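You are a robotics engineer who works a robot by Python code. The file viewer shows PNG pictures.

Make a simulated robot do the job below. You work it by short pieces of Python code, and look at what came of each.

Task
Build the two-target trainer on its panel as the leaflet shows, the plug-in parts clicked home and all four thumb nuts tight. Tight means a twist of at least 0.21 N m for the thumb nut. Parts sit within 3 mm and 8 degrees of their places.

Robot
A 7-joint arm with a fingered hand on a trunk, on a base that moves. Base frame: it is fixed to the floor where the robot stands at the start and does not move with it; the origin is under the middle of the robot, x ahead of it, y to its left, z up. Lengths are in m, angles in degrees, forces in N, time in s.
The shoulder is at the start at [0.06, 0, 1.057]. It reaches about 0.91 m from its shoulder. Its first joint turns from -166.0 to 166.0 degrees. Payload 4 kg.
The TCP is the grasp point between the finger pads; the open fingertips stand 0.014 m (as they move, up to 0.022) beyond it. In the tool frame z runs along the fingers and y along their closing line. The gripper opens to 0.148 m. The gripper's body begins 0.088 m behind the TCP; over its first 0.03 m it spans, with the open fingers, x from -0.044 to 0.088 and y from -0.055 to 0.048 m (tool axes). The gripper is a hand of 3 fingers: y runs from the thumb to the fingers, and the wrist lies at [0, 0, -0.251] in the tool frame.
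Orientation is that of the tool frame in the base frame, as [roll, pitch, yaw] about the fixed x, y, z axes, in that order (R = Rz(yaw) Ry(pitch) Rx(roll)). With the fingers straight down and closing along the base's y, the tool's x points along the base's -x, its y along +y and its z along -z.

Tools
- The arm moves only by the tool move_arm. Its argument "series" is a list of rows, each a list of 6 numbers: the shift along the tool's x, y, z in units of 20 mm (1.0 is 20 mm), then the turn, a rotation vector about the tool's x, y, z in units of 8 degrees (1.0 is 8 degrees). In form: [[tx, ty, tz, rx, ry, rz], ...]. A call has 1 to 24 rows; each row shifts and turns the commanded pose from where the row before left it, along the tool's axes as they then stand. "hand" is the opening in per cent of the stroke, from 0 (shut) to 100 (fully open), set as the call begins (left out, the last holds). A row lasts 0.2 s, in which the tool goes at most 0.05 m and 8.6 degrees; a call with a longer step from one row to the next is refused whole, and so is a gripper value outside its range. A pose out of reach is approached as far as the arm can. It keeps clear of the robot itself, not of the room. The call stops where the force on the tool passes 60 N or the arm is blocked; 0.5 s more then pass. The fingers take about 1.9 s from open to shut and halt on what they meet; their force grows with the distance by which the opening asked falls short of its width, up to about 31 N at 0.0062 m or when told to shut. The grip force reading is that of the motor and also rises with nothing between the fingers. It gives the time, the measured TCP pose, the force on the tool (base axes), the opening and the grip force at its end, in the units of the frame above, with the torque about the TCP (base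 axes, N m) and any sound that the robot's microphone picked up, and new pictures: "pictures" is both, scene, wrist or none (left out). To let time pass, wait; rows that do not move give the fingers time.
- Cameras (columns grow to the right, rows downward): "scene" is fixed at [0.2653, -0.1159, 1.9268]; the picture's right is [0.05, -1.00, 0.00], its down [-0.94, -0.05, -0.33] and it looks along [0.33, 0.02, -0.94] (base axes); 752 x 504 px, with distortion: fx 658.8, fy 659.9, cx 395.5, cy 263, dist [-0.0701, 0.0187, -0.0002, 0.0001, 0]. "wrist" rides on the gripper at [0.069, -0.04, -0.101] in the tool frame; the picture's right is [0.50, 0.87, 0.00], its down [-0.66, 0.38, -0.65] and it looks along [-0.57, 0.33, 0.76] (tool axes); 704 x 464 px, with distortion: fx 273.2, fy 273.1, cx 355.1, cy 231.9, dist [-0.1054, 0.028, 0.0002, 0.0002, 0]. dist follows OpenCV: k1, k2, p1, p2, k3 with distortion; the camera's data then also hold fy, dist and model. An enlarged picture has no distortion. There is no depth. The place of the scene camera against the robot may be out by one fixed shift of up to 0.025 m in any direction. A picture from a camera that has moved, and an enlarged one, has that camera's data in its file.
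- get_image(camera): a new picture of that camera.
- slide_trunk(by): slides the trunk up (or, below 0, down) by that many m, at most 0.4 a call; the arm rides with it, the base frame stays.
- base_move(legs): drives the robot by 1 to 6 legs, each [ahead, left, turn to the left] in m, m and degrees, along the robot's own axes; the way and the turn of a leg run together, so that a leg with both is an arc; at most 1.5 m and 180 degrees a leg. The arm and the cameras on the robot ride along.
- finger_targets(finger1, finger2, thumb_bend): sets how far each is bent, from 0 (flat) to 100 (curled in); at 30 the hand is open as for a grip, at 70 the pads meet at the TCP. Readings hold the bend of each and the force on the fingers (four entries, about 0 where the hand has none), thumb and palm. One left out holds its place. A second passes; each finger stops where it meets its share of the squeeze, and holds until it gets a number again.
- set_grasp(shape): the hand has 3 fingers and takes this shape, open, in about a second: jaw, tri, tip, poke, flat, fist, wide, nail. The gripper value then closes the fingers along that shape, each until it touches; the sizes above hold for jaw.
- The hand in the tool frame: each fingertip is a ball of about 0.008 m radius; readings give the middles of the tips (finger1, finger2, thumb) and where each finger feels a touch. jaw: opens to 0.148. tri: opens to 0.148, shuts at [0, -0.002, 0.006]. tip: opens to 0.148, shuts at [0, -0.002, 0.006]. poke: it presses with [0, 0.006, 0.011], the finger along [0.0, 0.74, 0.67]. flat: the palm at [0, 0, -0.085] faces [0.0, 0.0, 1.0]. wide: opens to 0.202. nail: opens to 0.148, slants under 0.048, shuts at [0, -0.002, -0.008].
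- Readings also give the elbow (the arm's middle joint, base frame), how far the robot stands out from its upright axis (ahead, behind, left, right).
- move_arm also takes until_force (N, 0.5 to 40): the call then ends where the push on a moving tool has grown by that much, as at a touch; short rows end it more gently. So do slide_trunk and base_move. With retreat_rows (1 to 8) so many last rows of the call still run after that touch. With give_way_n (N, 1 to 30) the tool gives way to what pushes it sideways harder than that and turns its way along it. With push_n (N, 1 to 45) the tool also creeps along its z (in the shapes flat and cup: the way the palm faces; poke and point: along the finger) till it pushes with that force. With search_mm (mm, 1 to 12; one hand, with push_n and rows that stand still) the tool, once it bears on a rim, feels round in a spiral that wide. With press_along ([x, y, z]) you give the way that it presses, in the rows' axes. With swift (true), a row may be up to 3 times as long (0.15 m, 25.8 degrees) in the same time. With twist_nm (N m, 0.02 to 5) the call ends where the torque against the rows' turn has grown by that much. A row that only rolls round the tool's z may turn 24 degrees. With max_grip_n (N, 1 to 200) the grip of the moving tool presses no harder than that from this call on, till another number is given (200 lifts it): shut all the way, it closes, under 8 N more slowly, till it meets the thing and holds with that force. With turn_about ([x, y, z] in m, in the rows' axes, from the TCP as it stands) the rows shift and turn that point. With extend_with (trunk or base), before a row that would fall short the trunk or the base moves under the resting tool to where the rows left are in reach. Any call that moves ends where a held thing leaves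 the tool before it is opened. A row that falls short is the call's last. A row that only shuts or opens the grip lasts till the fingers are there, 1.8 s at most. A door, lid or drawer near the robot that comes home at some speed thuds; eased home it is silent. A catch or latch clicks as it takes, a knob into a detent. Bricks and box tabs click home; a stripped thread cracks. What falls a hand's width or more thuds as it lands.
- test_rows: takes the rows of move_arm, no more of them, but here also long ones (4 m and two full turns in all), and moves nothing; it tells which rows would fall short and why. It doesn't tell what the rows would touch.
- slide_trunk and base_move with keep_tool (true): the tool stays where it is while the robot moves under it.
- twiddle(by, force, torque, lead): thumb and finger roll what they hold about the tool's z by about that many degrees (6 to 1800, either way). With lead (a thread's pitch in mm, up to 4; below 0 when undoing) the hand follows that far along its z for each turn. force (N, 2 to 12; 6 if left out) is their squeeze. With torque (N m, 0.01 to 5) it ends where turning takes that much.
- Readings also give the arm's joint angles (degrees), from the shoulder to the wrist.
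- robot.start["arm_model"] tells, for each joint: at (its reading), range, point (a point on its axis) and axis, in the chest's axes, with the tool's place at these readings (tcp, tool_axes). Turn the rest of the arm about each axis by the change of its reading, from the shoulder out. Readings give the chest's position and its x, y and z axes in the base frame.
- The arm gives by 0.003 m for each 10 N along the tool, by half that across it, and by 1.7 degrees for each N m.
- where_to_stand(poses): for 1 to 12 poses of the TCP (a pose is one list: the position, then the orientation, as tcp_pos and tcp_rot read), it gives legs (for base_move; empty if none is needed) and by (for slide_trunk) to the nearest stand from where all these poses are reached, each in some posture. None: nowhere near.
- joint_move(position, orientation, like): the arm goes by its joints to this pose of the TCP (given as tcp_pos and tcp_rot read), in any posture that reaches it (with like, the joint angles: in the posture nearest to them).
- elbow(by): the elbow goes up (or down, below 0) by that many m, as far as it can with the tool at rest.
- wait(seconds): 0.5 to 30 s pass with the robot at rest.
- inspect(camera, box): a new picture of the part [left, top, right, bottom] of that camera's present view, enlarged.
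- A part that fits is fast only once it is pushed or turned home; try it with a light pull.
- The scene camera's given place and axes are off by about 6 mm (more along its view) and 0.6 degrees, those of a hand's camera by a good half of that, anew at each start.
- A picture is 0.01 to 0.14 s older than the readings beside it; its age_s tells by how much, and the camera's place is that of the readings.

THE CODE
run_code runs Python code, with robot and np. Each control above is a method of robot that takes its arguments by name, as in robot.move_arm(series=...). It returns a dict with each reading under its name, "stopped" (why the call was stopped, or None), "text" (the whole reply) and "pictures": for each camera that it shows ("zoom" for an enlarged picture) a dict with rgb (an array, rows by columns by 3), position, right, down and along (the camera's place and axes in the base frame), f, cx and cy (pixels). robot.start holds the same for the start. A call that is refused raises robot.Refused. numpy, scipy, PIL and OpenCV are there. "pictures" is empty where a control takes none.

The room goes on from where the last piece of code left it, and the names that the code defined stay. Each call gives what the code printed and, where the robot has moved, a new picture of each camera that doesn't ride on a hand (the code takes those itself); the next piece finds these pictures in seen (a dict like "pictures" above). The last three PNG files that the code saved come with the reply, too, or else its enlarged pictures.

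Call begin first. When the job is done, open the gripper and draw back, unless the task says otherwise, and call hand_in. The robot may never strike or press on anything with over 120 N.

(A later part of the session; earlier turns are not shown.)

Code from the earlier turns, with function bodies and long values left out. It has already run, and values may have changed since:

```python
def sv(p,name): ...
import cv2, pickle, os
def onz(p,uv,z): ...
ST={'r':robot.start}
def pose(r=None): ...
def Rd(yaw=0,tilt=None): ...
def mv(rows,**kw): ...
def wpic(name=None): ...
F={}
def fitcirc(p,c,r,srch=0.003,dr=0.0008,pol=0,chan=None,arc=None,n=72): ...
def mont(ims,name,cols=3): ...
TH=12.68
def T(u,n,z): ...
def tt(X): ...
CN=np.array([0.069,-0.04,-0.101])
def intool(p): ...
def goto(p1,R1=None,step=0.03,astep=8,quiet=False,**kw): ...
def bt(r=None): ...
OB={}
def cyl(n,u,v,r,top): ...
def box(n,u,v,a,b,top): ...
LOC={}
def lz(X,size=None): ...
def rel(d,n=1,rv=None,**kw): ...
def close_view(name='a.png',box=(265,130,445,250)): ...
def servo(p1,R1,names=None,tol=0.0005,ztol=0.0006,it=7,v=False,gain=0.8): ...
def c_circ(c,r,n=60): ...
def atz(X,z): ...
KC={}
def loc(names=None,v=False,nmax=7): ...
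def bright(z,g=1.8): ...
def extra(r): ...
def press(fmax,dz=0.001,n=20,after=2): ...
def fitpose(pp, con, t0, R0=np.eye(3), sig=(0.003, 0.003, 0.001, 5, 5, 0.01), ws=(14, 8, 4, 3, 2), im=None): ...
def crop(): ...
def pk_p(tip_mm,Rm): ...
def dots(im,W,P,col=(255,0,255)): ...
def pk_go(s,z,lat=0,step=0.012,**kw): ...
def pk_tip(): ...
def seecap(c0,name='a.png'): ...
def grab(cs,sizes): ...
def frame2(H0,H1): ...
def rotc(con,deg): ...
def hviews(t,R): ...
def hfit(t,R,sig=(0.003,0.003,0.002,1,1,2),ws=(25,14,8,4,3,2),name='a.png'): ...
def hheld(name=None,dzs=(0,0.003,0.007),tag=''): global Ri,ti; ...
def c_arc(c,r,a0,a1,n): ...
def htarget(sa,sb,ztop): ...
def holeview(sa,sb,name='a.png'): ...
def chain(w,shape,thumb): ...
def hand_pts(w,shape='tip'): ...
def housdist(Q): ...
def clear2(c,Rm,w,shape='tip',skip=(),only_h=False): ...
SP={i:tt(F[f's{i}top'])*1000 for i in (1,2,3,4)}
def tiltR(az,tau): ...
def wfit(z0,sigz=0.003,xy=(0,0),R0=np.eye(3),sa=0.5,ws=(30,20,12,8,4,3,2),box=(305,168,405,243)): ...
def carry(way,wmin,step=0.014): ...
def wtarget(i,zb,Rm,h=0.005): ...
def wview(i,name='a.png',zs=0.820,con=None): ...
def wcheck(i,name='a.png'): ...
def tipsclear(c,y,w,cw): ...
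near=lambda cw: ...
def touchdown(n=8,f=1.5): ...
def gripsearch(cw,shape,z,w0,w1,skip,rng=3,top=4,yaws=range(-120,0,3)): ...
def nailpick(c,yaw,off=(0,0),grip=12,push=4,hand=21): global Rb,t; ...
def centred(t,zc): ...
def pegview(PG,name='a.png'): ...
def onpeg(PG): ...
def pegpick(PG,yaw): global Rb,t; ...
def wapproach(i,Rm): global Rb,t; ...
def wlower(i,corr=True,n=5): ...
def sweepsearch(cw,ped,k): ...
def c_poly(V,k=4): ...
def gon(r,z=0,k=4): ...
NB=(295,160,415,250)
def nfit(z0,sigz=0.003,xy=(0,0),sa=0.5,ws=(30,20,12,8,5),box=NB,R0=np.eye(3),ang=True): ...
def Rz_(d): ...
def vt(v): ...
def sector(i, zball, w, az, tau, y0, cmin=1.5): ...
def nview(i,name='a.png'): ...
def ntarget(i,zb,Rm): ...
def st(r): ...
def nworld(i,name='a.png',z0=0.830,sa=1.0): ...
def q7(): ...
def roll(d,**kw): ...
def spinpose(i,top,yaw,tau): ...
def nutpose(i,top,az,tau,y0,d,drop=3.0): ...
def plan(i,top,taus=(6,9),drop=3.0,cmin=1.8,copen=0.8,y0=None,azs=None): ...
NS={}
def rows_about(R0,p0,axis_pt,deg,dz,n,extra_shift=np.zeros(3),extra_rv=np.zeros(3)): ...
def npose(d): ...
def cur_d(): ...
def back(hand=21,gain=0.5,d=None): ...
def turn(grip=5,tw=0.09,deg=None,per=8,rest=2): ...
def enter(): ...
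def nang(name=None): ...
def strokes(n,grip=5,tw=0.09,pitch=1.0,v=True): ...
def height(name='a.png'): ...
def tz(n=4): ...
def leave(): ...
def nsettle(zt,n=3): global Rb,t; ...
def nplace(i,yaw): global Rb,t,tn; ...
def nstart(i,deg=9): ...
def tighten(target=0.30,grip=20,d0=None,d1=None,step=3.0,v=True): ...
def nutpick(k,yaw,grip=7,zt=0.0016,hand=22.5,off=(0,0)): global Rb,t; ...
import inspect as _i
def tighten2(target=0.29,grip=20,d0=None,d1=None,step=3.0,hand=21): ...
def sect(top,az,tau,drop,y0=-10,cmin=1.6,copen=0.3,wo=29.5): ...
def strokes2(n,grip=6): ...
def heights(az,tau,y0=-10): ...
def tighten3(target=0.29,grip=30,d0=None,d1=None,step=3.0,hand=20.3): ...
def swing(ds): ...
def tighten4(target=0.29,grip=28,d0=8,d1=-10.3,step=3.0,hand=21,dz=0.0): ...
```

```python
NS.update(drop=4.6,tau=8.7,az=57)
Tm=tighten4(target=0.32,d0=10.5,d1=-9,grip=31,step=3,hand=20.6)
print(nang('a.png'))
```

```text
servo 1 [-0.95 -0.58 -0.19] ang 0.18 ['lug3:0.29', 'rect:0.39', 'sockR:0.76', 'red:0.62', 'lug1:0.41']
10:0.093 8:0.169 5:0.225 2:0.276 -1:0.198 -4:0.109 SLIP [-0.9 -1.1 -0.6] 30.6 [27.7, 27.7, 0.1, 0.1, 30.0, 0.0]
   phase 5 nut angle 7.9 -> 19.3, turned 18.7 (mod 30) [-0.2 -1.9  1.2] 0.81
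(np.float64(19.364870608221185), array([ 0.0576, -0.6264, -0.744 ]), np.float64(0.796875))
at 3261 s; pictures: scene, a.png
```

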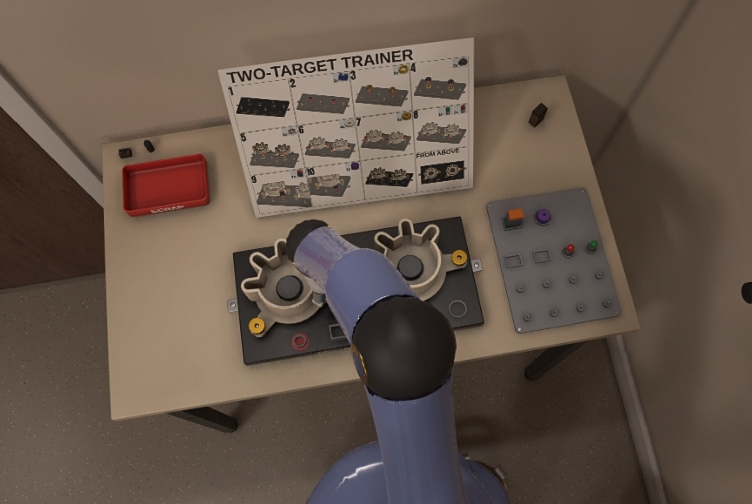

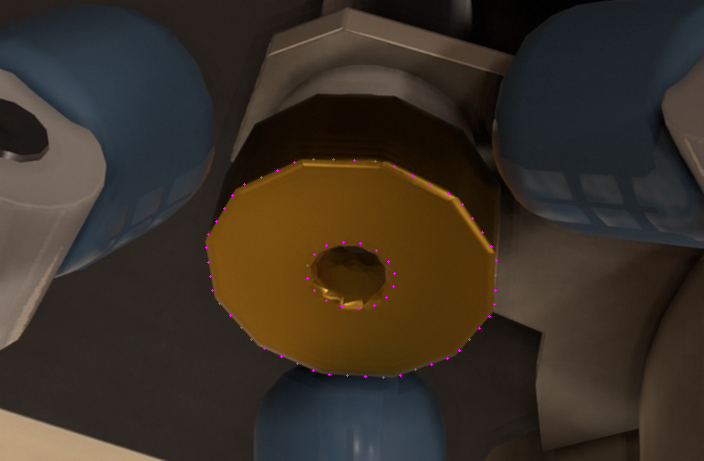

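```python
_mv0=mv
HEARD=[]
def mv(*a,**k):
    r=_mv0(*a,**k)
    for l in r['text'].splitlines():
        if 'heard' in l: HEARD.append((r['t'],l)); print('   !!',r['t'],l)
    return r
NS.update(drop=4.7,tau=7.5,az=57)
Tm=tighten4(target=0.255,d0=7,d1=-8,grip=28,step=2.5)
print(nang('a.png'))
```

```text
servo 1 [ 0.38 -0.52  0.16] ang 0.29 ['lug3:0.32', 'rect:0.20', 'sockR:0.73', 'red:0.62', 'lug1:0.36']
7:-0.056 5:0.009 2:0.085 -0:0.203 -3:0.308 confirm 0.345 [ 0.1 -0.2 -2.9] 28.1 [27.1, 25.2, 0.1, 0.0, 27.6, 0.1]
   phase 20 nut angle 19.9 -> 19.4, turned 0.4 (mod 30) [ 1.2 -1.9  1.5] 0.8
(np.float64(19.464459359666858), array([ 0.618 , -2.4385, -0.0747]), np.float64(0.796875))
at 3279 s; pictures: scene, a.png
```

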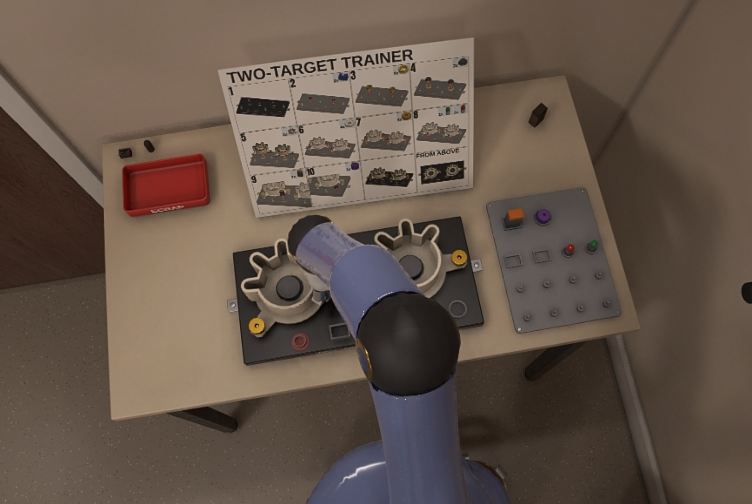

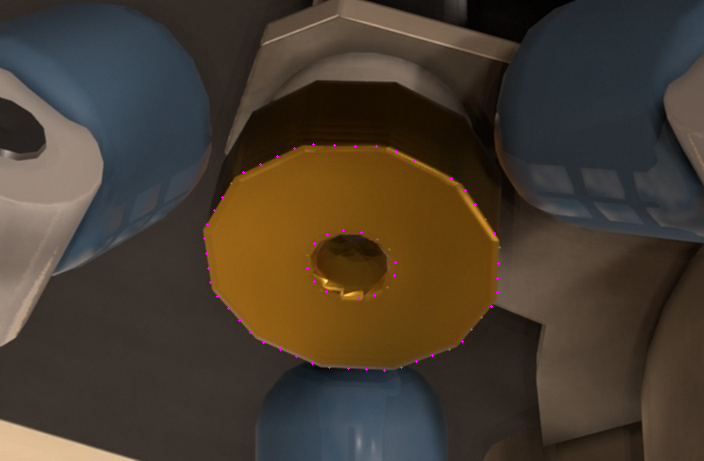

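```python
mv([[0]*6]*2,hand=22); leave(); cyl('nut2',SP[2][0],SP[2][1],14,826)
p,R=pose(); goto(atz(p,0.91),Rd(TH-10),quiet=True)
r=goto(T(0.12,-0.06,0.93),Rd(TH-30),quiet=True); r=goto(T(0.40,-0.06,0.93),Rd(TH-60),quiet=True); bt(r)
z=robot.inspect(camera='scene',box=[330,110,480,210])['pictures']['zoom']; sv(z['rgb'],'a.png')
z=robot.inspect(camera='scene',box=[245,150,380,220])['pictures']['zoom']; sv(z['rgb'],'b.png')
wpic('w.png')
```

```text
nut 2 [  1.06  -1.24 828.28] z on axis 826.15 tilt [-0.2 -0.7] ang 19.2 0.73
t=3287.5 T=[398.9 -58.1 932.6] yaw-TH=-59.9 tilt=(0.2,0.0) F=(-0.6,-0.4,0.4) Tq=[-0.02, 0.01, 0.01] w=0.0303 g=0.0 q7=-68.2 stop=None
at 3287 s; pictures: scene, a.png, b.png, w.png
```

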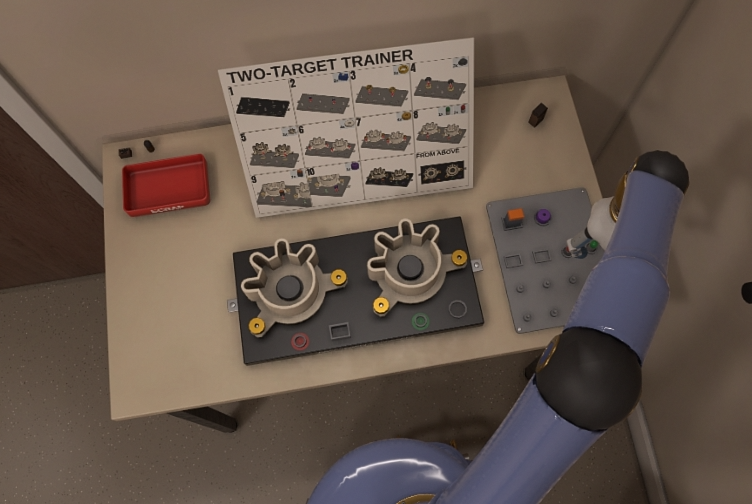

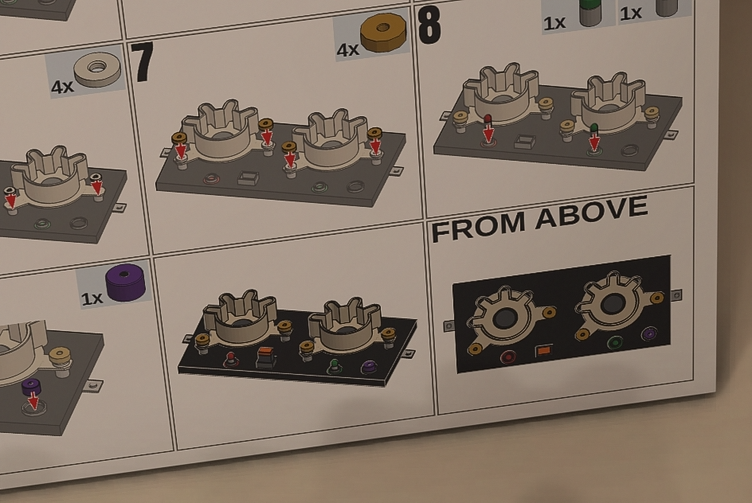

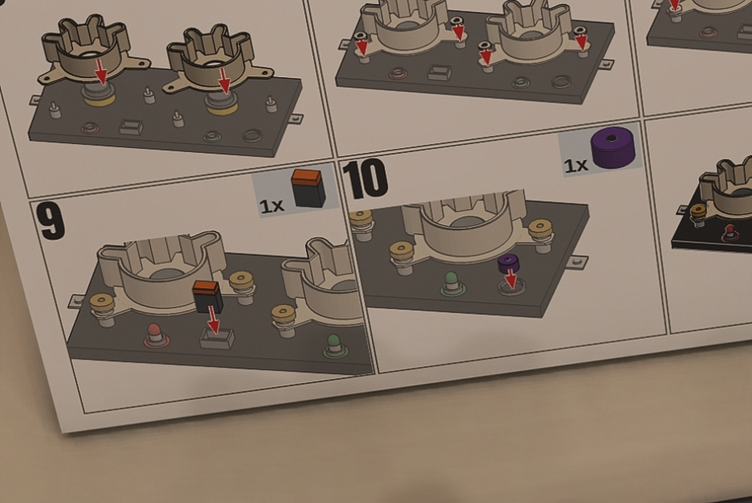

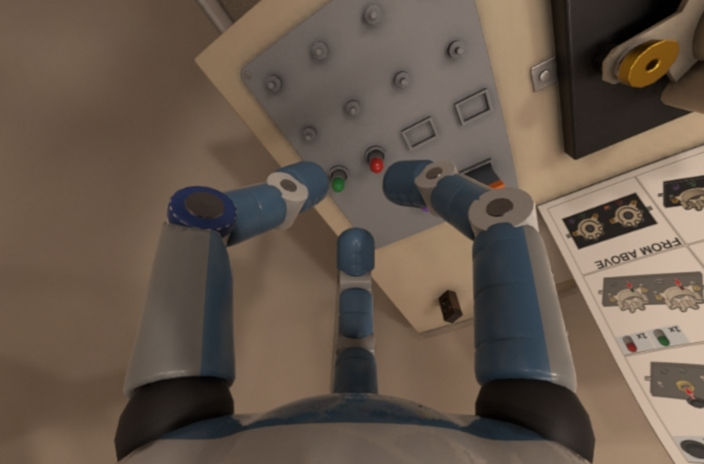

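```python
print({k:v for k,v in OB.items() if k in ('ledR','ledG','nestR','nestG','orange','nestor','pu','nestpu','sockR','sockG','rect','buzz')}); print(list(KC.keys())); print({k:np.round(tt(v)*1000,1) for k,v in F.items()}); print(CN,NB)
```

```text
{'pu': ('c', 377.9, 70.2, 12, 781.4), 'nestpu': ('c', 378, 70, 17, 768.7), 'orange': ('b', 317.7, 70, 13.5, 8.75, 809.5), 'nestor': ('b', 317.7, 70, 18.0, 13.5, 768.7), 'ledR': ('c', 407.5, -5, 7, 794.5), 'ledG': ('c', 452.5, -5, 7, 794.5), 'nestR': ('c', 407.5, -5, 12, 768.7), 'nestG': ('c', 452.5, -5, 12, 768.7), 'sockR': ('c', -104.6, -92, 11.7, 787), 'sockG': ('c', 110.7, -92, 11.7, 787), 'rect': ('b', -33, -88, 17.5, 13.0, 792), 'buzz': ('c', 180, -82, 16.5, 786)}
['green', 'red', 'rect', 'buzz', 'sockG', 'sockR', 'nest', 'nest1', 'pu', 'scrBR', 'scrBL', 'lug3', 'lug4', 'lug2', 'lug1', 'pd00', 'pd01', 'pd02', 'pd03', 'pd10', 'pd11', 'pd12', 'pd13']
{'bossR': array([107.6,  -0. , 785.4]), 'bossL': array([-107.6,    0. ,  785.3]), 'green': array([110.7, -92.1, 780.4]), 's4top': array([195.8,  -0.1, 820.1]), 's3top': array([ 45.4, -62.3, 819.8]), 's2top': array([-19.5,  -0. , 819.9]), 'pinR': array([ 87.7,  50.1, 801. ]), 'pinL': array([-127.6,   50.1,  800.8]), 'ringL': array([-210.2,  160.1,  761.6]), 'ringR': array([341.4, 179.1, 766.6]), 's1top': array([-169.9,  -62.3,  819.7]), 'red': array([-104.6,  -92.1,  780.2]), 'rect': array([-32.6, -88.2, 796. ]), 'buzz': array([179.7, -82.1, 786.2]), 'sockG': array([110.7, -92.1, 788.1]), 'sockR': array([-104.6,  -92.1,  787.9]), 'nest': array([357.9,  -4.8, 768.6])}
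[ 0.069 -0.04  -0.101] (295, 160, 415, 250)
at 3287 s; pictures: none, as the robot has not moved
```

```python
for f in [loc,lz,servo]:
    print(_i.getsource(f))
Rg=Rd(TH-88)
r=goto(T(0.4075,-0.005,0.88),Rg,quiet=True); r=goto(T(0.4075,-0.005,0.835),Rg,quiet=True); loc(v=True)
z1=lz(T(0.4075,-0.005,0.78),0.06); z2=lz(T(0.4525,-0.005,0.78),0.06); mont([bright(z1,1.3),bright(z2,1.3)],'a.png'); wpic('w.png')
```

```text
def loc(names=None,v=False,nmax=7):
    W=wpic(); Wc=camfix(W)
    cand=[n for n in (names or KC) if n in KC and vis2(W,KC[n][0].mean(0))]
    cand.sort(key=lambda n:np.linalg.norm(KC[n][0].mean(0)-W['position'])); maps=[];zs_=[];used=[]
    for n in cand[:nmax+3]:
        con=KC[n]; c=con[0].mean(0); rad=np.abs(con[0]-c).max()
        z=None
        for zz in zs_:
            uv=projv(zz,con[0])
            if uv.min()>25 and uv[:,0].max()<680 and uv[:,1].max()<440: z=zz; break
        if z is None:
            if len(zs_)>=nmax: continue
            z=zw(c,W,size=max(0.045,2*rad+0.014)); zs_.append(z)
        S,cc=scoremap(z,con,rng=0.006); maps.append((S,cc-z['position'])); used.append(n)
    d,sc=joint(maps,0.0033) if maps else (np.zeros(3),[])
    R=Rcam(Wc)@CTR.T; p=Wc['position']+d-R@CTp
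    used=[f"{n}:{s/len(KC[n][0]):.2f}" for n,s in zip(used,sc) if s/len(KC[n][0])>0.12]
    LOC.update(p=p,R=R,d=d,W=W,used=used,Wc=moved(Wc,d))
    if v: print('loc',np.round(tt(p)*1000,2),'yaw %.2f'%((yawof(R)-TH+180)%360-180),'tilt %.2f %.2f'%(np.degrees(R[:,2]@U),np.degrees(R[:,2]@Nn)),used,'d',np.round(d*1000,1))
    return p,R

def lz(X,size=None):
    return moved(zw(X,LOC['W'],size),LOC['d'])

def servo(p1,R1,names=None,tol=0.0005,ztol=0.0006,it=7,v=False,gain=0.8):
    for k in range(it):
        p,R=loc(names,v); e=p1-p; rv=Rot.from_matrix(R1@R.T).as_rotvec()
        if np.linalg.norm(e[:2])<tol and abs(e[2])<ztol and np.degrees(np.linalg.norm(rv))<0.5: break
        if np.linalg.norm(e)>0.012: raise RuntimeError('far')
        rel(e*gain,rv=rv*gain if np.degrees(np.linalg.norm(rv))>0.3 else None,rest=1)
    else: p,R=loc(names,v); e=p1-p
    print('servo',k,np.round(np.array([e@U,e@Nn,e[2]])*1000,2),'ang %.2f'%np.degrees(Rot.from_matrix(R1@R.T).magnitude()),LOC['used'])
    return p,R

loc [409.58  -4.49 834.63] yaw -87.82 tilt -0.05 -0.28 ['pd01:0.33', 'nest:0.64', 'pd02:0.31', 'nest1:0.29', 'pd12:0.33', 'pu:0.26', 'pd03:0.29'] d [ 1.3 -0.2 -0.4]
at 3289 s; pictures: scene, a.png, w.png
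```

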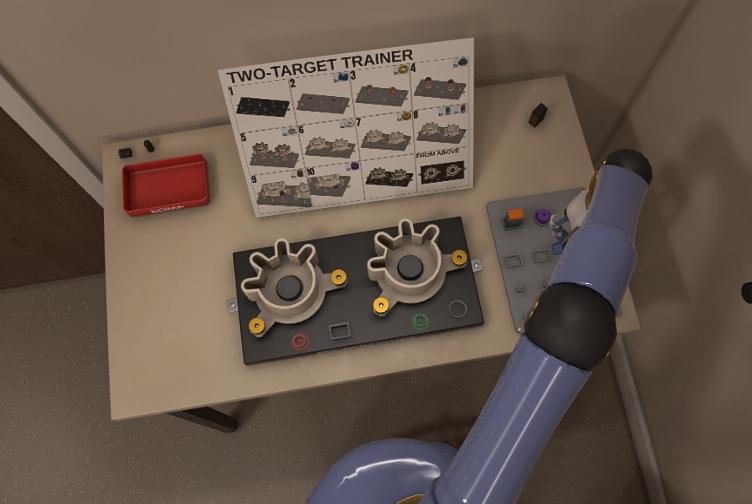

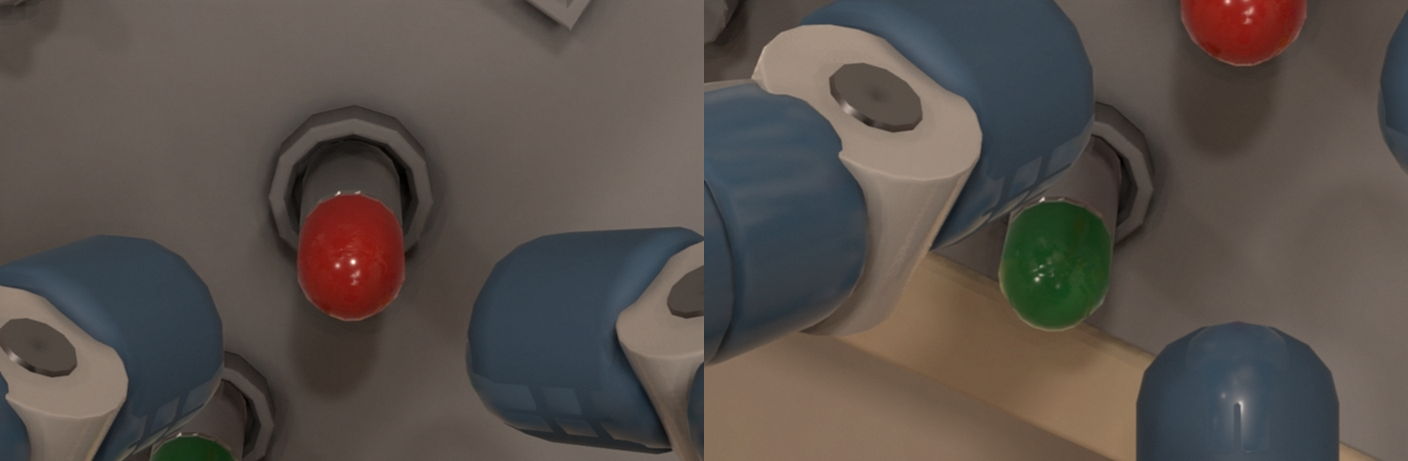

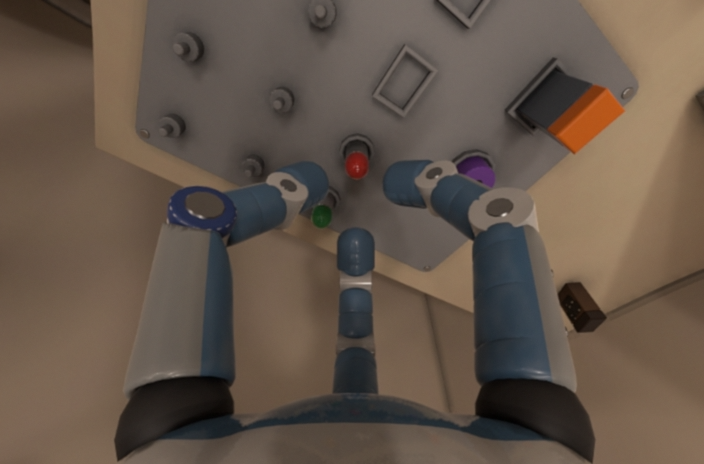

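```python
z1=lz(T(0.4075,-0.005,0.779),0.04)
c,rr,q=fitcirc(z1,T(0.4075,-0.005,0.7687),0.0112,srch=0.002,dr=0.0012); print(np.round(tt(c)*1000,2),rr,q)
im=bright(z1,1.6).copy()
for zz,r_,col in ((0.7687,rr,(0,255,0)),(0.7638,0.007,(255,255,0)),(0.780,0.007,(0,255,255)),(0.787,0.007,(255,0,255))):
    dots(im,z1,c_circ(atz(c,zz),r_)[0],col)
for zz in np.arange(0.76,0.80,0.005): dots(im,z1,[atz(c,zz)],(255,255,255))
sv(cv2.resize(im,None,fx=1.8,fy=1.8,interpolation=cv2.INTER_CUBIC),'a.png')
```

```text
[409.09  -5.86 768.7 ] 0.009909870573463781 0.4861111111111111
at 3289 s; pictures: a.png
```

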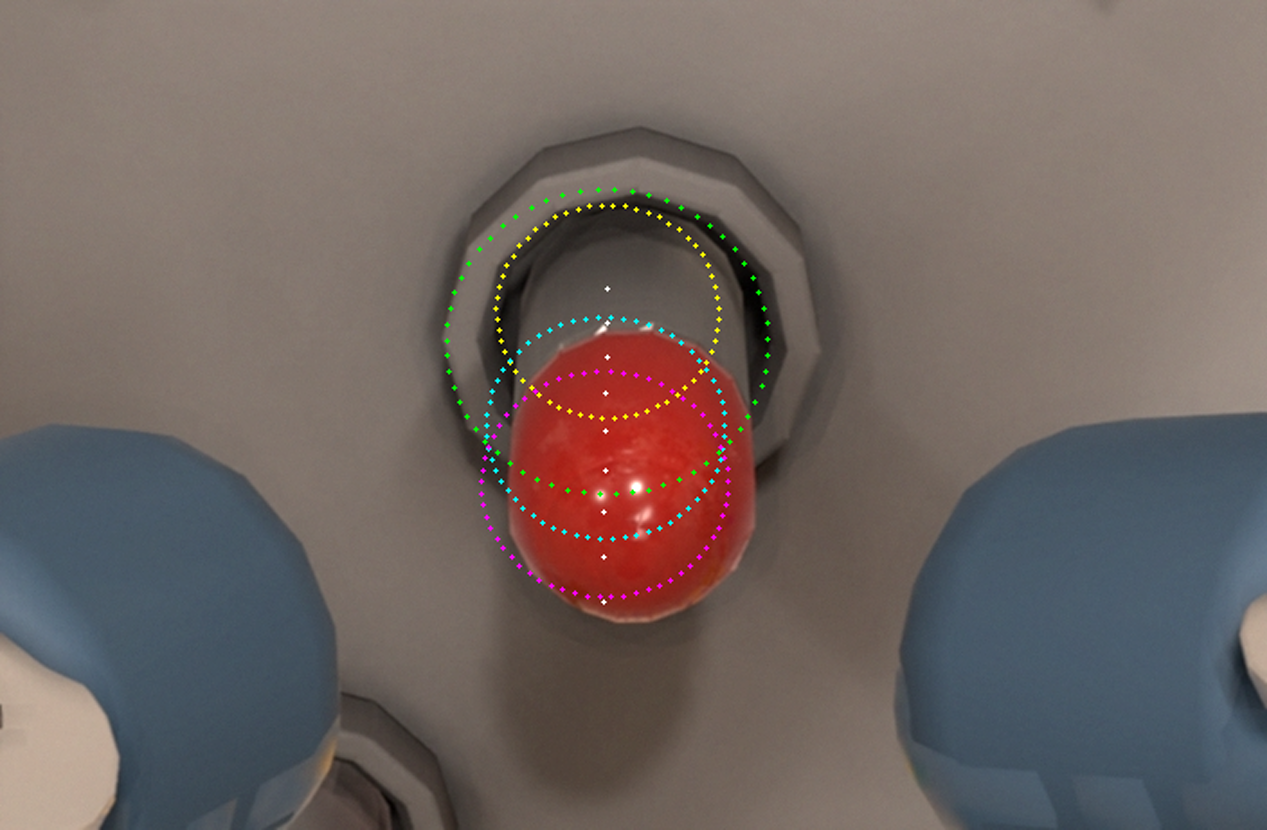

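```python
c=onz(z1,(633/1.8,335/1.8),0.7687); print(np.round(tt(c)*1000,2))
def led_con(cam_dir,zb=0.018,zs=0.024,r=0.007):
    # silhouette of a barrel with a dome, in the lamp's frame (origin at the bottom centre); cam_dir: from dome centre to camera
    v=cam_dir/np.linalg.norm(cam_dir); s=np.cross([0,0,1.],v); s/=np.linalg.norm(s); w=np.cross(v,s)
    a=np.radians(np.linspace(0,180,25)); dome=np.array([0,0,zs])+r*(np.cos(a)[:,None]*s+np.sin(a)[:,None]*w)
    side=np.array([[0,0,z]+sg*r*s for z in np.linspace(0.002,zs,10) for sg in (-1,1)])
    h=np.cross(s,[0,0,1.]); h*=np.sign(h@v); ring=np.array([0,0,zb])+r*(np.cos(a)[:,None]*s+np.sin(a)[:,None]*h)
    bot=r*(np.cos(a)[:,None]*s+np.sin(a)[:,None]*h)
    return dome,side,ring,bot
im=bright(z1,1.6).copy(); b0=atz(c,0.7638)
for P,col in zip(led_con(z1['position']-atz(c,0.788)),((255,0,255),(0,255,0),(0,255,255),(255,255,0))): dots(im,z1,P+b0,col)
dots(im,z1,c_circ(c,0.0115)[0],(0,255,0))
sv(cv2.resize(im,None,fx=1.8,fy=1.8,interpolation=cv2.INTER_CUBIC),'a.png')
```

```text
[407.56  -4.9  768.7 ]
at 3289 s; pictures: a.png
```

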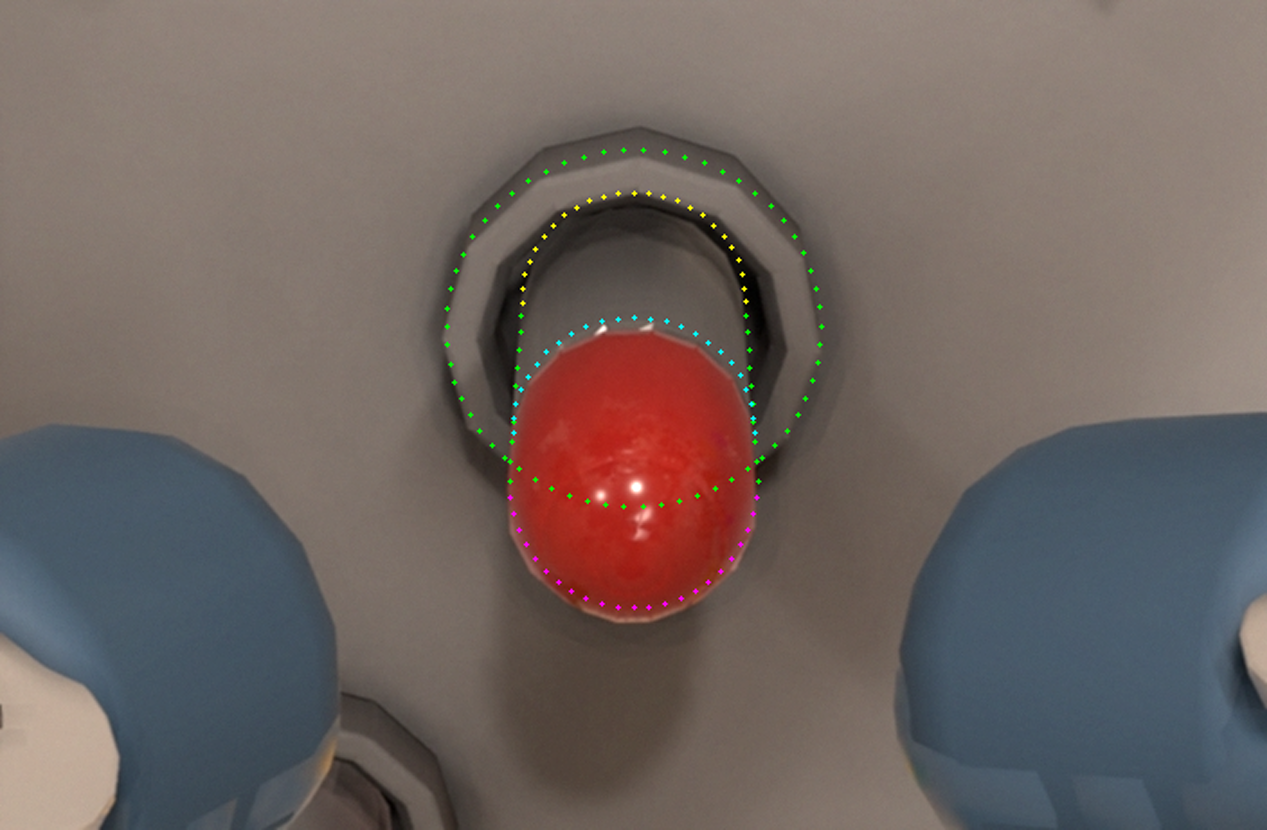

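```python
cyl('ledR',407.5,-5,7,797); cyl('ledG',452.5,-5,7,797); cyl('sockR',-104.6,-92.1,11.7,788); cyl('sockG',110.7,-92.1,11.7,788); box('rect',-32.6,-88.2,35,26,796)
def scan(c,z,ws,skip,yaws=range(-130,0,6)):
    print(c,z,' '.join('%d:%.0f%s'%((y,)+(lambda b:(b[0],b[1][:4]))(min(clear2(np.r_[c,z],Rd(TH+y),w,skip=skip) for w in ws))) for y in yaws))
scan([407.5,-5],786.5,(12,26),('ledR','nestR','tray'))
scan([452.5,-5],786.5,(12,26),('ledG','nestG','tray','ledR'))
scan([-104.6,-92.1],803,(12,22),('sockR','panel'))
scan([110.7,-92.1],803,(12,22),('sockG','panel'))
scan([-32.6,-88.2],820,(18,34),('rect','panel'))
scan([179.7,-82.1],799,(22,32),('buzz','panel'))
scan([317.7,70],800,(18,40),('orange','nestor','tray'))
scan([377.9,70.2],783,(22,36),('pu','nestpu','tray'))
```

```text
[407.5, -5] 786.5 -130:-6ledG -124:-8ledG -118:-8ledG -112:-7ledG -106:-4ledG -100:-0ledG -94:4ledG -88:8ledG -82:10nest -76:9nest -70:9nest -64:8nest -58:8nest -52:9nest -46:9nest -40:9nest -34:10ledG -28:7ledG -22:4ledG -16:1ledG -10:-1ledG -4:-3ledG
[452.5, -5] 786.5 -130:14tabl -124:14tabl -118:14tabl -112:14tabl -106:14tabl -100:14tabl -94:13nest -88:11nest -82:10nest -76:9nest -70:8nest -64:8nest -58:8nest -52:8nest -46:9nest -40:10nest -34:11nest -28:12nest -22:14tabl -16:14tabl -10:14tabl -4:14tabl
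[-104.6, -92.1] 803 -130:-14hous -124:-10hous -118:-6hous -112:-3hous -106:-1hous -100:2hous -94:5hous -88:5nut1 -82:5nut1 -76:2hous -70:-1hous -64:-3hous -58:-6hous -52:-10hous -46:-14hous -40:-16hous -34:-18hous -28:-19hous -22:-18hous -16:-16hous -10:-14hous -4:-10hous
[110.7, -92.1] 803 -130:-13hous -124:-10hous -118:-6hous -112:-2hous -106:-0hous -100:3hous -94:6hous -88:5nut3 -82:5nut3 -76:2hous -70:-0hous -64:-3hous -58:-6hous -52:-10hous -46:-14hous -40:-16hous -34:-18hous -28:-18hous -22:-18hous -16:-16hous -10:-13hous -4:-10hous
[-32.6, -88.2] 820 -130:7hous -124:4hous -118:2hous -112:2hous -106:2hous -100:3hous -94:5hous -88:8hous -82:11hous -76:16hous -70:20hous -64:26hous -58:28nut2 -52:26nut2 -46:24nut2 -40:23nut2 -34:23nut2 -28:20hous -22:15hous -16:11hous -10:7hous -4:4hous
[179.7, -82.1] 799 -130:0hous -124:-2hous -118:-4hous -112:-5hous -106:-5hous -100:-4hous -94:-2hous -88:0hous -82:3hous -76:6hous -70:9hous -64:13hous -58:15nut4 -52:13nut4 -46:11nut4 -40:10nut4 -34:11nut4 -28:9hous -22:6hous -16:3hous -10:0hous -4:-2hous
[317.7, 70] 800 -130:15pu -124:14pu -118:14pu -112:15pu -106:16pu -100:17pu -94:19pu -88:21pu -82:24pu -76:26pu -70:27tabl -64:27tabl -58:27tabl -52:27tabl -46:27tabl -40:25pu -34:22pu -28:20pu -22:18pu -16:17pu -10:16pu -4:15pu
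[377.9, 70.2] 783 -130:10tabl -124:10tabl -118:10tabl -112:10tabl -106:10tabl -100:10tabl -94:10oran -88:5oran -82:0oran -76:-5oran -70:-9oran -64:-9oran -58:-9oran -52:-9oran -46:-7oran -40:-2oran -34:3oran -28:8oran -22:10tabl -16:10tabl -10:10tabl -4:10tabl
at 3289 s; pictures: none, as the robot has not moved
```

```python
src=_i.getsource(fitpose).replace('def fitpose(','def fitpose2(').replace('P,N_=con; Tn=np.cross([0,0,1.],N_);','P,Tn=con;')
exec(src)
def led_model(cam_dir,bot=True):
    dome,side,ring,bt_=led_con(cam_dir,zb=0.0198,zs=0.026,r=0.007); c=np.array([0,0,0.026]); dome=c+(dome-c)*0.97
    tg=lambda P:(lambda g:g/np.linalg.norm(g,axis=1)[:,None])(np.gradient(P,axis=0))
    Ps=[dome,side,ring]+([bt_] if bot else []); Ts=[tg(dome),np.tile([0,0,1.],(len(side),1)),tg(ring)]+([tg(bt_)] if bot else [])
    return np.vstack(Ps)-[0,0,0.017],np.vstack(Ts)   # origin at the grip height, 17 mm up
FLIP=np.diag([1.,-1,-1])
def lfit(z0,xy=(0,0),sa=0.5,sigz=0.002,bot=False,box=(315,150,395,240),ws=(25,15,8,5,4)):
    z=intool(close_view(None,box)); im=bright(z,1.5).copy(); t0=np.array([xy[0],xy[1],z0])
    con=led_model(FLIP@(CN-(t0-[0,0,0.009])),bot)
    t,R,q=fitpose2(z,con,t0,FLIP,sig=(0.003,0.003,sigz,sa,sa,0.01),ws=ws); dots(im,z,con[0]@R.T+t)
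    print('led',np.round(t*1000,2),'axis',np.degrees(R[:2,2]).round(1),round(q,2)); return t,R,im
Rg=Rd(TH-88); mv([[0]*6]*2,hand=18)
cL=T(0.4075,-0.005,0.7808)
servo(atz(cL,0.815),Rg,it=2) if False else None
loc(); rel(atz(cL,0.812)-LOC['p'],n=4,rest=1,until_force=3); servo(atz(cL,0.812),Rg,it=2)
t,Rb,im0=lfit(0.812-0.7808,box=(315,125,395,215))
r=rel([0,0,-0.014],n=4,rest=1,until_force=2); servo(atz(cL,0.797),Rg,it=2); t,Rb,im=lfit(0.797-0.7808); st(r)
mont([im0,im],'a.png')
```

```text
servo 1 [0.89 0.19 0.07] ang 0.29 ['pd01:0.41', 'nest:0.47', 'nest1:0.25', 'pd02:0.27', 'pd12:0.29', 'pd03:0.13']
led [-0.6   0.19 30.31] axis [ 0.1 -0.1] 0.83
servo 1 [-0.46  0.49  1.17] ang 0.27 ['pd01:0.34', 'nest:0.45', 'nest1:0.27', 'pd02:0.24', 'pd12:0.26']
led [ 0.27  0.62 15.2 ] axis [0.2 0.1] 0.83
[405.4  -6.  798.3] yaw -87.8 [-0.4, 1.0, -0.5] Tz -0.03 [0.1, 0.0, 0.0, 0.1, 0.0, 0.0] 0.0277  []
at 3295 s; pictures: scene, a.png
```

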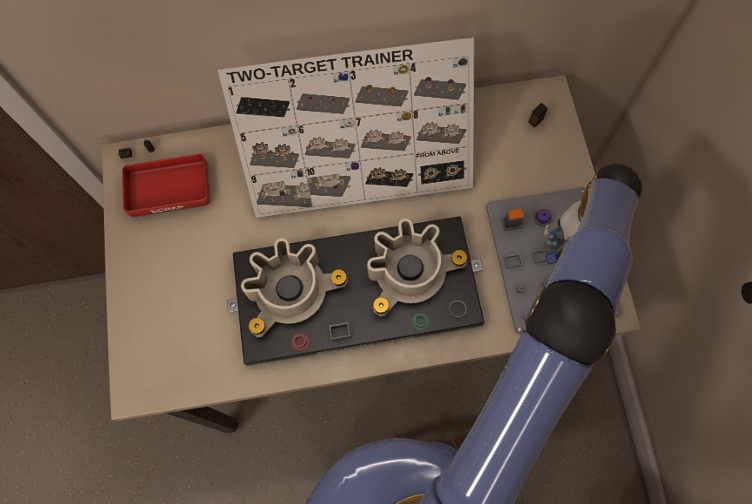

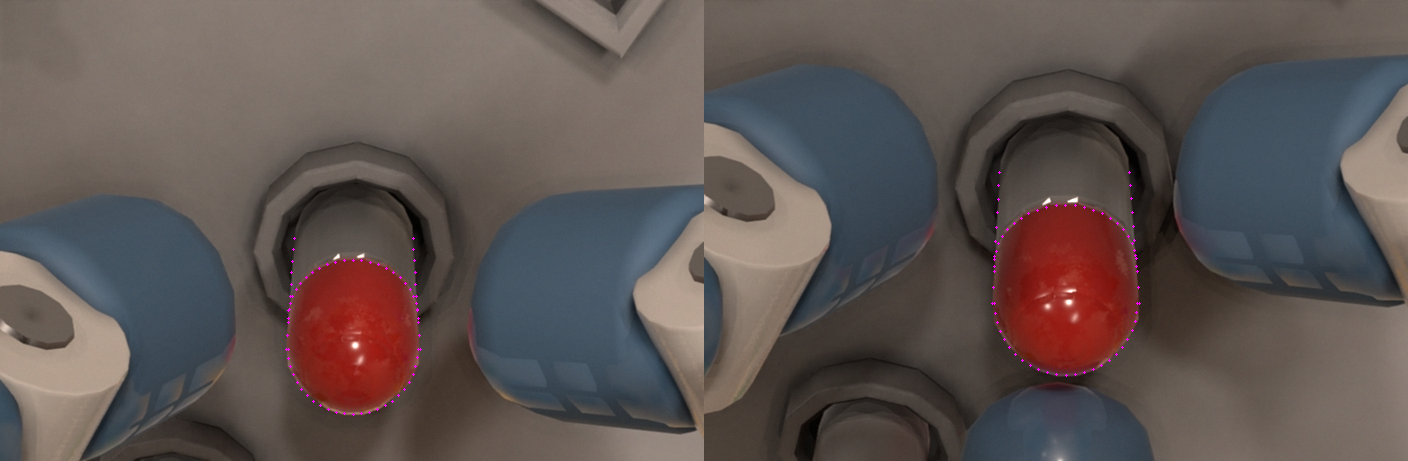

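```python
def ledgrip(t):
    global Rb
    aim=np.array([0.0002,-0.0008,0.0058])
    p,R=pose(); r=rel(R@(t-aim),n=3,rest=1,until_force=2); t,Rb,im=lfit(0.0058,xy=aim[:2])
    if np.linalg.norm(t-aim)>0.0009: r=rel(R@(t-aim)*0.8,rest=2); t,Rb,im=lfit(0.0058,xy=aim[:2])
    st(r); r=mv([[0]*6]*5,hand=0,max_grip_n=5); r=mv([[0]*6]*2); bt(r)
    t,Rb,im0=lfit(0.0058,xy=aim[:2],sa=4,sigz=0.001)
    r=rel([0,0,0.016],n=4,rest=1); bt(r)
    t,Rb,im=lfit(0.0058,xy=aim[:2],sa=4,sigz=0.001,bot=True); mont([im0,im],'a.png'); return t
t=ledgrip(t)
```

```text
led [ 0.12 -0.68  5.72] axis [0.2 0. ] 0.7
[406.5  -5.1 787.4] yaw -88.2 [-0.3, 0.5, 0.4] Tz 0.03 [0.1, 0.0, 0.0, 0.1, 0.0, 0.0] 0.0277  []
t=3298.5 T=[406.5  -5.1 787.4] yaw-TH=-88.2 tilt=(-0.0,0.2) F=(-0.4,0.4,1.4) Tq=[0.01, 0.03, 0.0] w=0.0113 g=3.8 q7=-40.0 stop=None | mean force: [-0.15, 0.06, -0.09] | touch: [[0.0062, 0.0048, 0.0062], [-0.006, 0.0045, 0.0054], [-0.0005, -0.0056, 0.0054]]
led [0.32 0.2  5.02] axis [ 2.8 -2.3] 0.4
t=3299.8 T=[405.8  -5.6 804.8] yaw-TH=-88.2 tilt=(-0.0,0.2) F=(-0.2,0.0,-0.3) Tq=[0.0, 0.02, 0.03] w=0.0113 g=4.3 q7=-39.9 stop=None | touch: [[0.0064, 0.004, 0.0054], [-0.0057, 0.0039, 0.0043], [-0.0008, -0.006, 0.0057]]
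led [-1.29  1.26  7.44] axis [ 0.9 -1.9] 0.44
at 3300 s; pictures: scene, a.png
```

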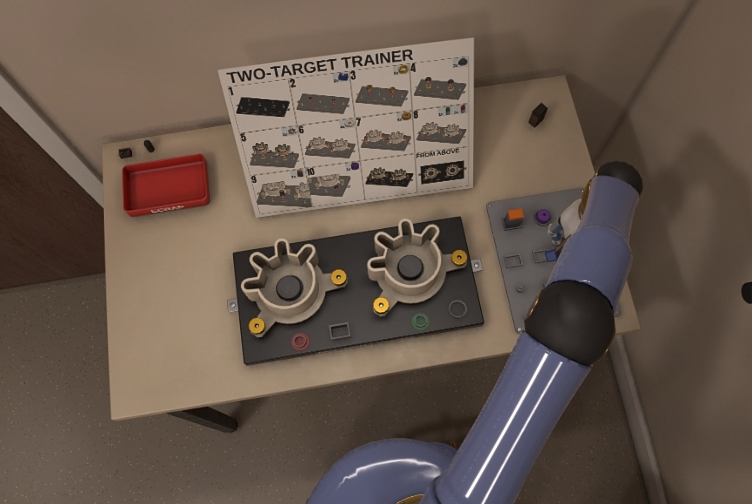

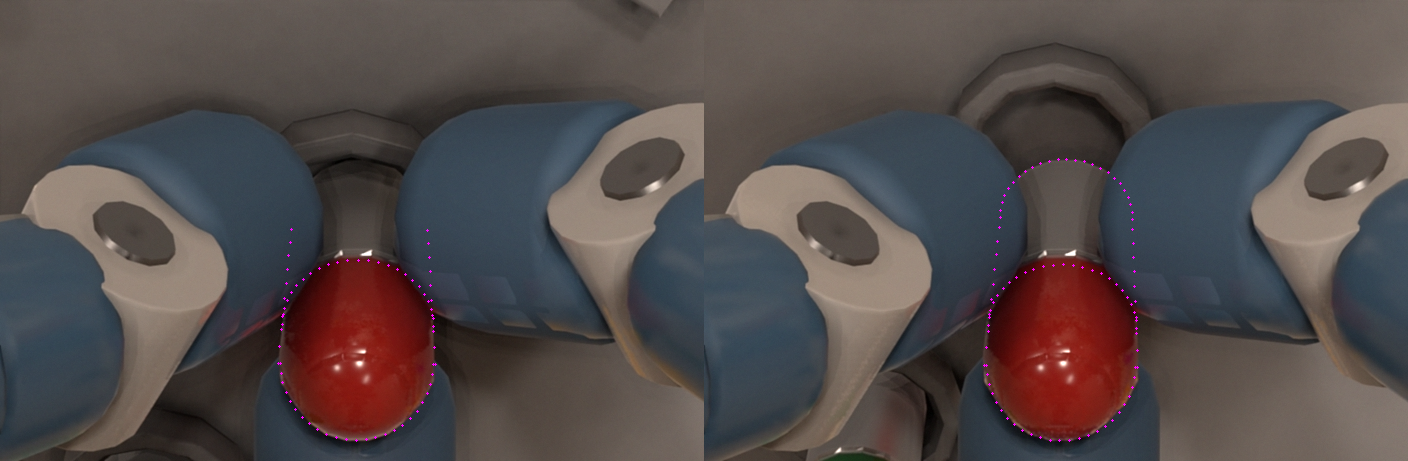

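```python
carry([(407,-6,835,-88),(400,-25,865,-88),(360,-60,880,-88),(300,-90,880,-88),(230,-100,880,-88),(160,-100,880,-88),(90,-100,880,-88),(20,-100,880,-88),(-50,-98,880,-88),(-104.6,-92.1,875,-88),(-104.6,-92.1,845,-88)],0.008)
print(ST['r']['joint angles']); loc(v=True)
t,Rb,im=lfit(0.0058,xy=(0,0.3),sa=3,sigz=0.0005,bot=True)
z=lz(F['sockR'],0.045); mont([im,bright(z,1.6)],'a.png'); wpic('w.png')
```

```text
t=3314.8 T=[-104.6  -91.6  842.2] yaw-TH=-88.2 tilt=(-0.1,-0.0) F=(0.7,1.6,0.0) Tq=[0.02, 0.01, 0.02] w=0.0111 g=4.8 q7=27.8 stop=None | touch: [[0.0061, 0.0047, 0.0046], [-0.0072, 0.0042, 0.0052], [0.0001, -0.0056, 0.0057]]
[-14.0, 27.0, 10.3, 119.3, -8.2, 34.3, 27.8]
loc [-104.46  -91.99  842.62] yaw -88.06 tilt -0.13 -0.06 ['lug1:0.40', 'sockR:0.61', 'red:0.67', 'rect:0.46', 'lug3:0.44', 'sockG:0.42', 'green:0.32'] d [-1.2  0.7  1.4]
led [  0.  300.    5.8] axis [0. 0.] 0.0
at 3315 s; pictures: scene, a.png, w.png
```

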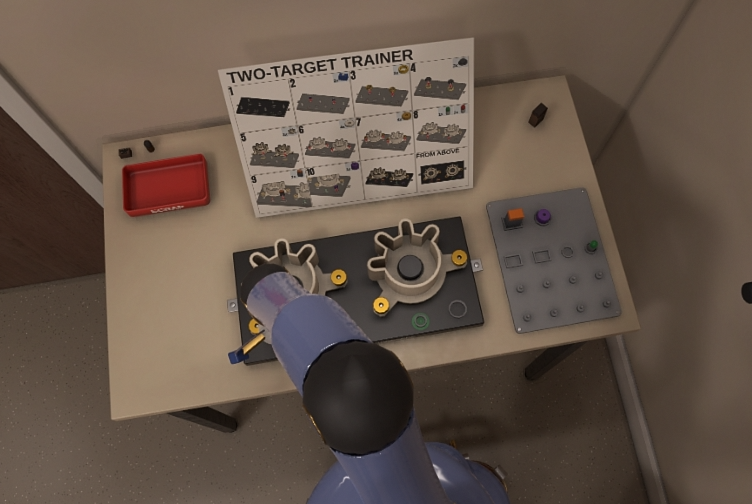

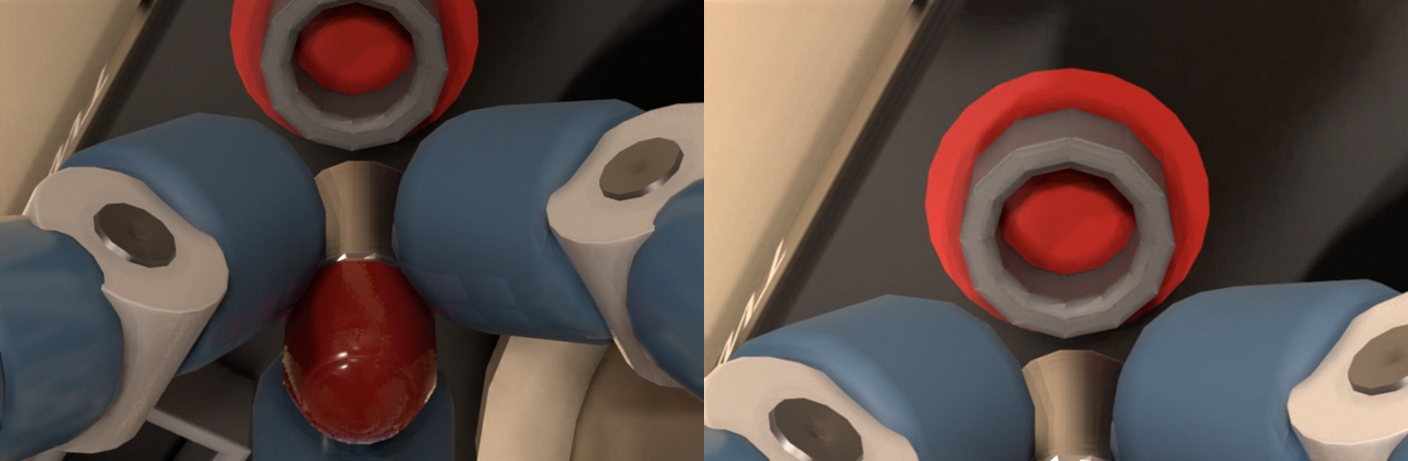

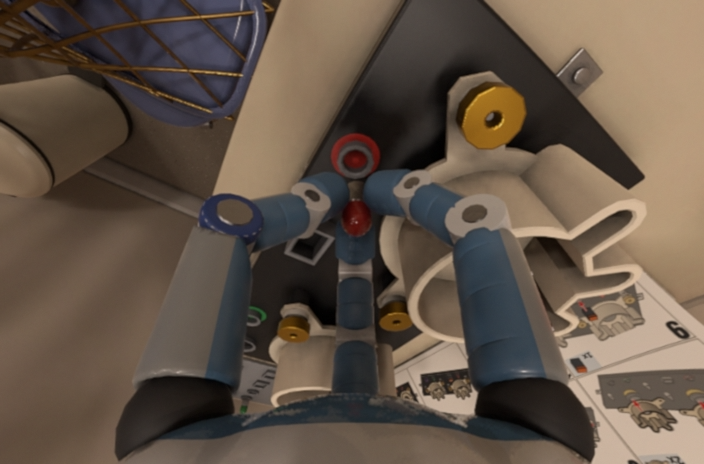

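```python
t,Rb,im=lfit(0.0058,xy=(0,0.0003),sa=3,sigz=0.0005,bot=True); foot=t+Rb@np.array([0,0,-0.017]); print('foot',np.round(foot*1000,2))
foot=np.array([-0.0004,0.0009,0.0227])
def ledinsert(sock,foot):
    pt=atz(F[sock],0.791)-Rg@foot
    loc(); rel(atz(pt,0.824)-LOC['p'],n=4,rest=1,until_force=2); servo(atz(pt,0.824),Rg,it=2)
    rel([0,0,pt[2]-0.824],n=3,rest=1,until_force=2); servo(pt,Rg,it=3,tol=0.0004)
    z=lz(F[sock],0.04); im=bright(z,1.6).copy(); dots(im,z,c_circ(F[sock],0.0117)[0],(0,255,0)); dots(im,z,c_circ(LOC['p']+LOC['R']@foot,0.007)[0]); sv(im,'b.png')
    r=press(2.5,n=12,after=0); loc(v=True); print('foot',np.round(tt(LOC['p']+LOC['R']@foot)*1000,1),r['finger forces'])
    lfit(0.0058,xy=(0,0.0003),sa=3,sigz=0.002)
    sv(bright(lz(atz(F[sock],0.795),0.05),1.6),'a.png')
ledinsert('sockR',foot)
```

```text
led [-0.49  0.93  6.  ] axis [ 1.7 -1.3] 0.43
foot [-1.01  1.33 22.99]
servo 1 [-0.71  0.01 -0.22] ang 0.20 ['lug1:0.44', 'sockR:0.15', 'red:0.36', 'rect:0.63', 'lug3:0.42', 'sockG:0.38', 'green:0.28']
servo 1 [-0.27 -0.24 -0.27] ang 0.13 ['lug1:0.41', 'sockR:0.12', 'red:0.28', 'rect:0.54', 'lug3:0.38', 'sockG:0.34', 'green:0.28']
813.2 [0.12, 0.31, -0.07] []
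811.6 [0.17, 0.21, 0.15] []
810.4 [-0.37, -0.06, -0.09] []
808.5 [0.05, -0.06, -0.33] []
808.6 [-0.58, 0.34, 0.16] []
807.3 [0.0, -0.06, -0.26] []
807.5 [-0.23, -0.28, -0.07] []
805.4 [-0.12, -0.42, 0.02] []
805.2 [0.2, -0.63, -0.41] []
804.6 [-0.09, 0.44, 0.51] []
803.6 [0.16, -0.42, 4.87] []
loc [-104.61  -92.43  802.99] yaw -88.11 tilt -0.01 0.20 ['lug1:0.39', 'rect:0.68', 'lug3:0.39', 'sockG:0.32', 'green:0.29'] d [-0.3 -0.1 -0.5]
foot [-104.2  -91.4  780.3] [4.7, 9.5, 0.0, 0.0, 4.1, 0.0]
led [0.57 0.73 5.93] axis [ 1.  -1.9] 0.49
at 3326 s; pictures: scene, b.png, a.png
```

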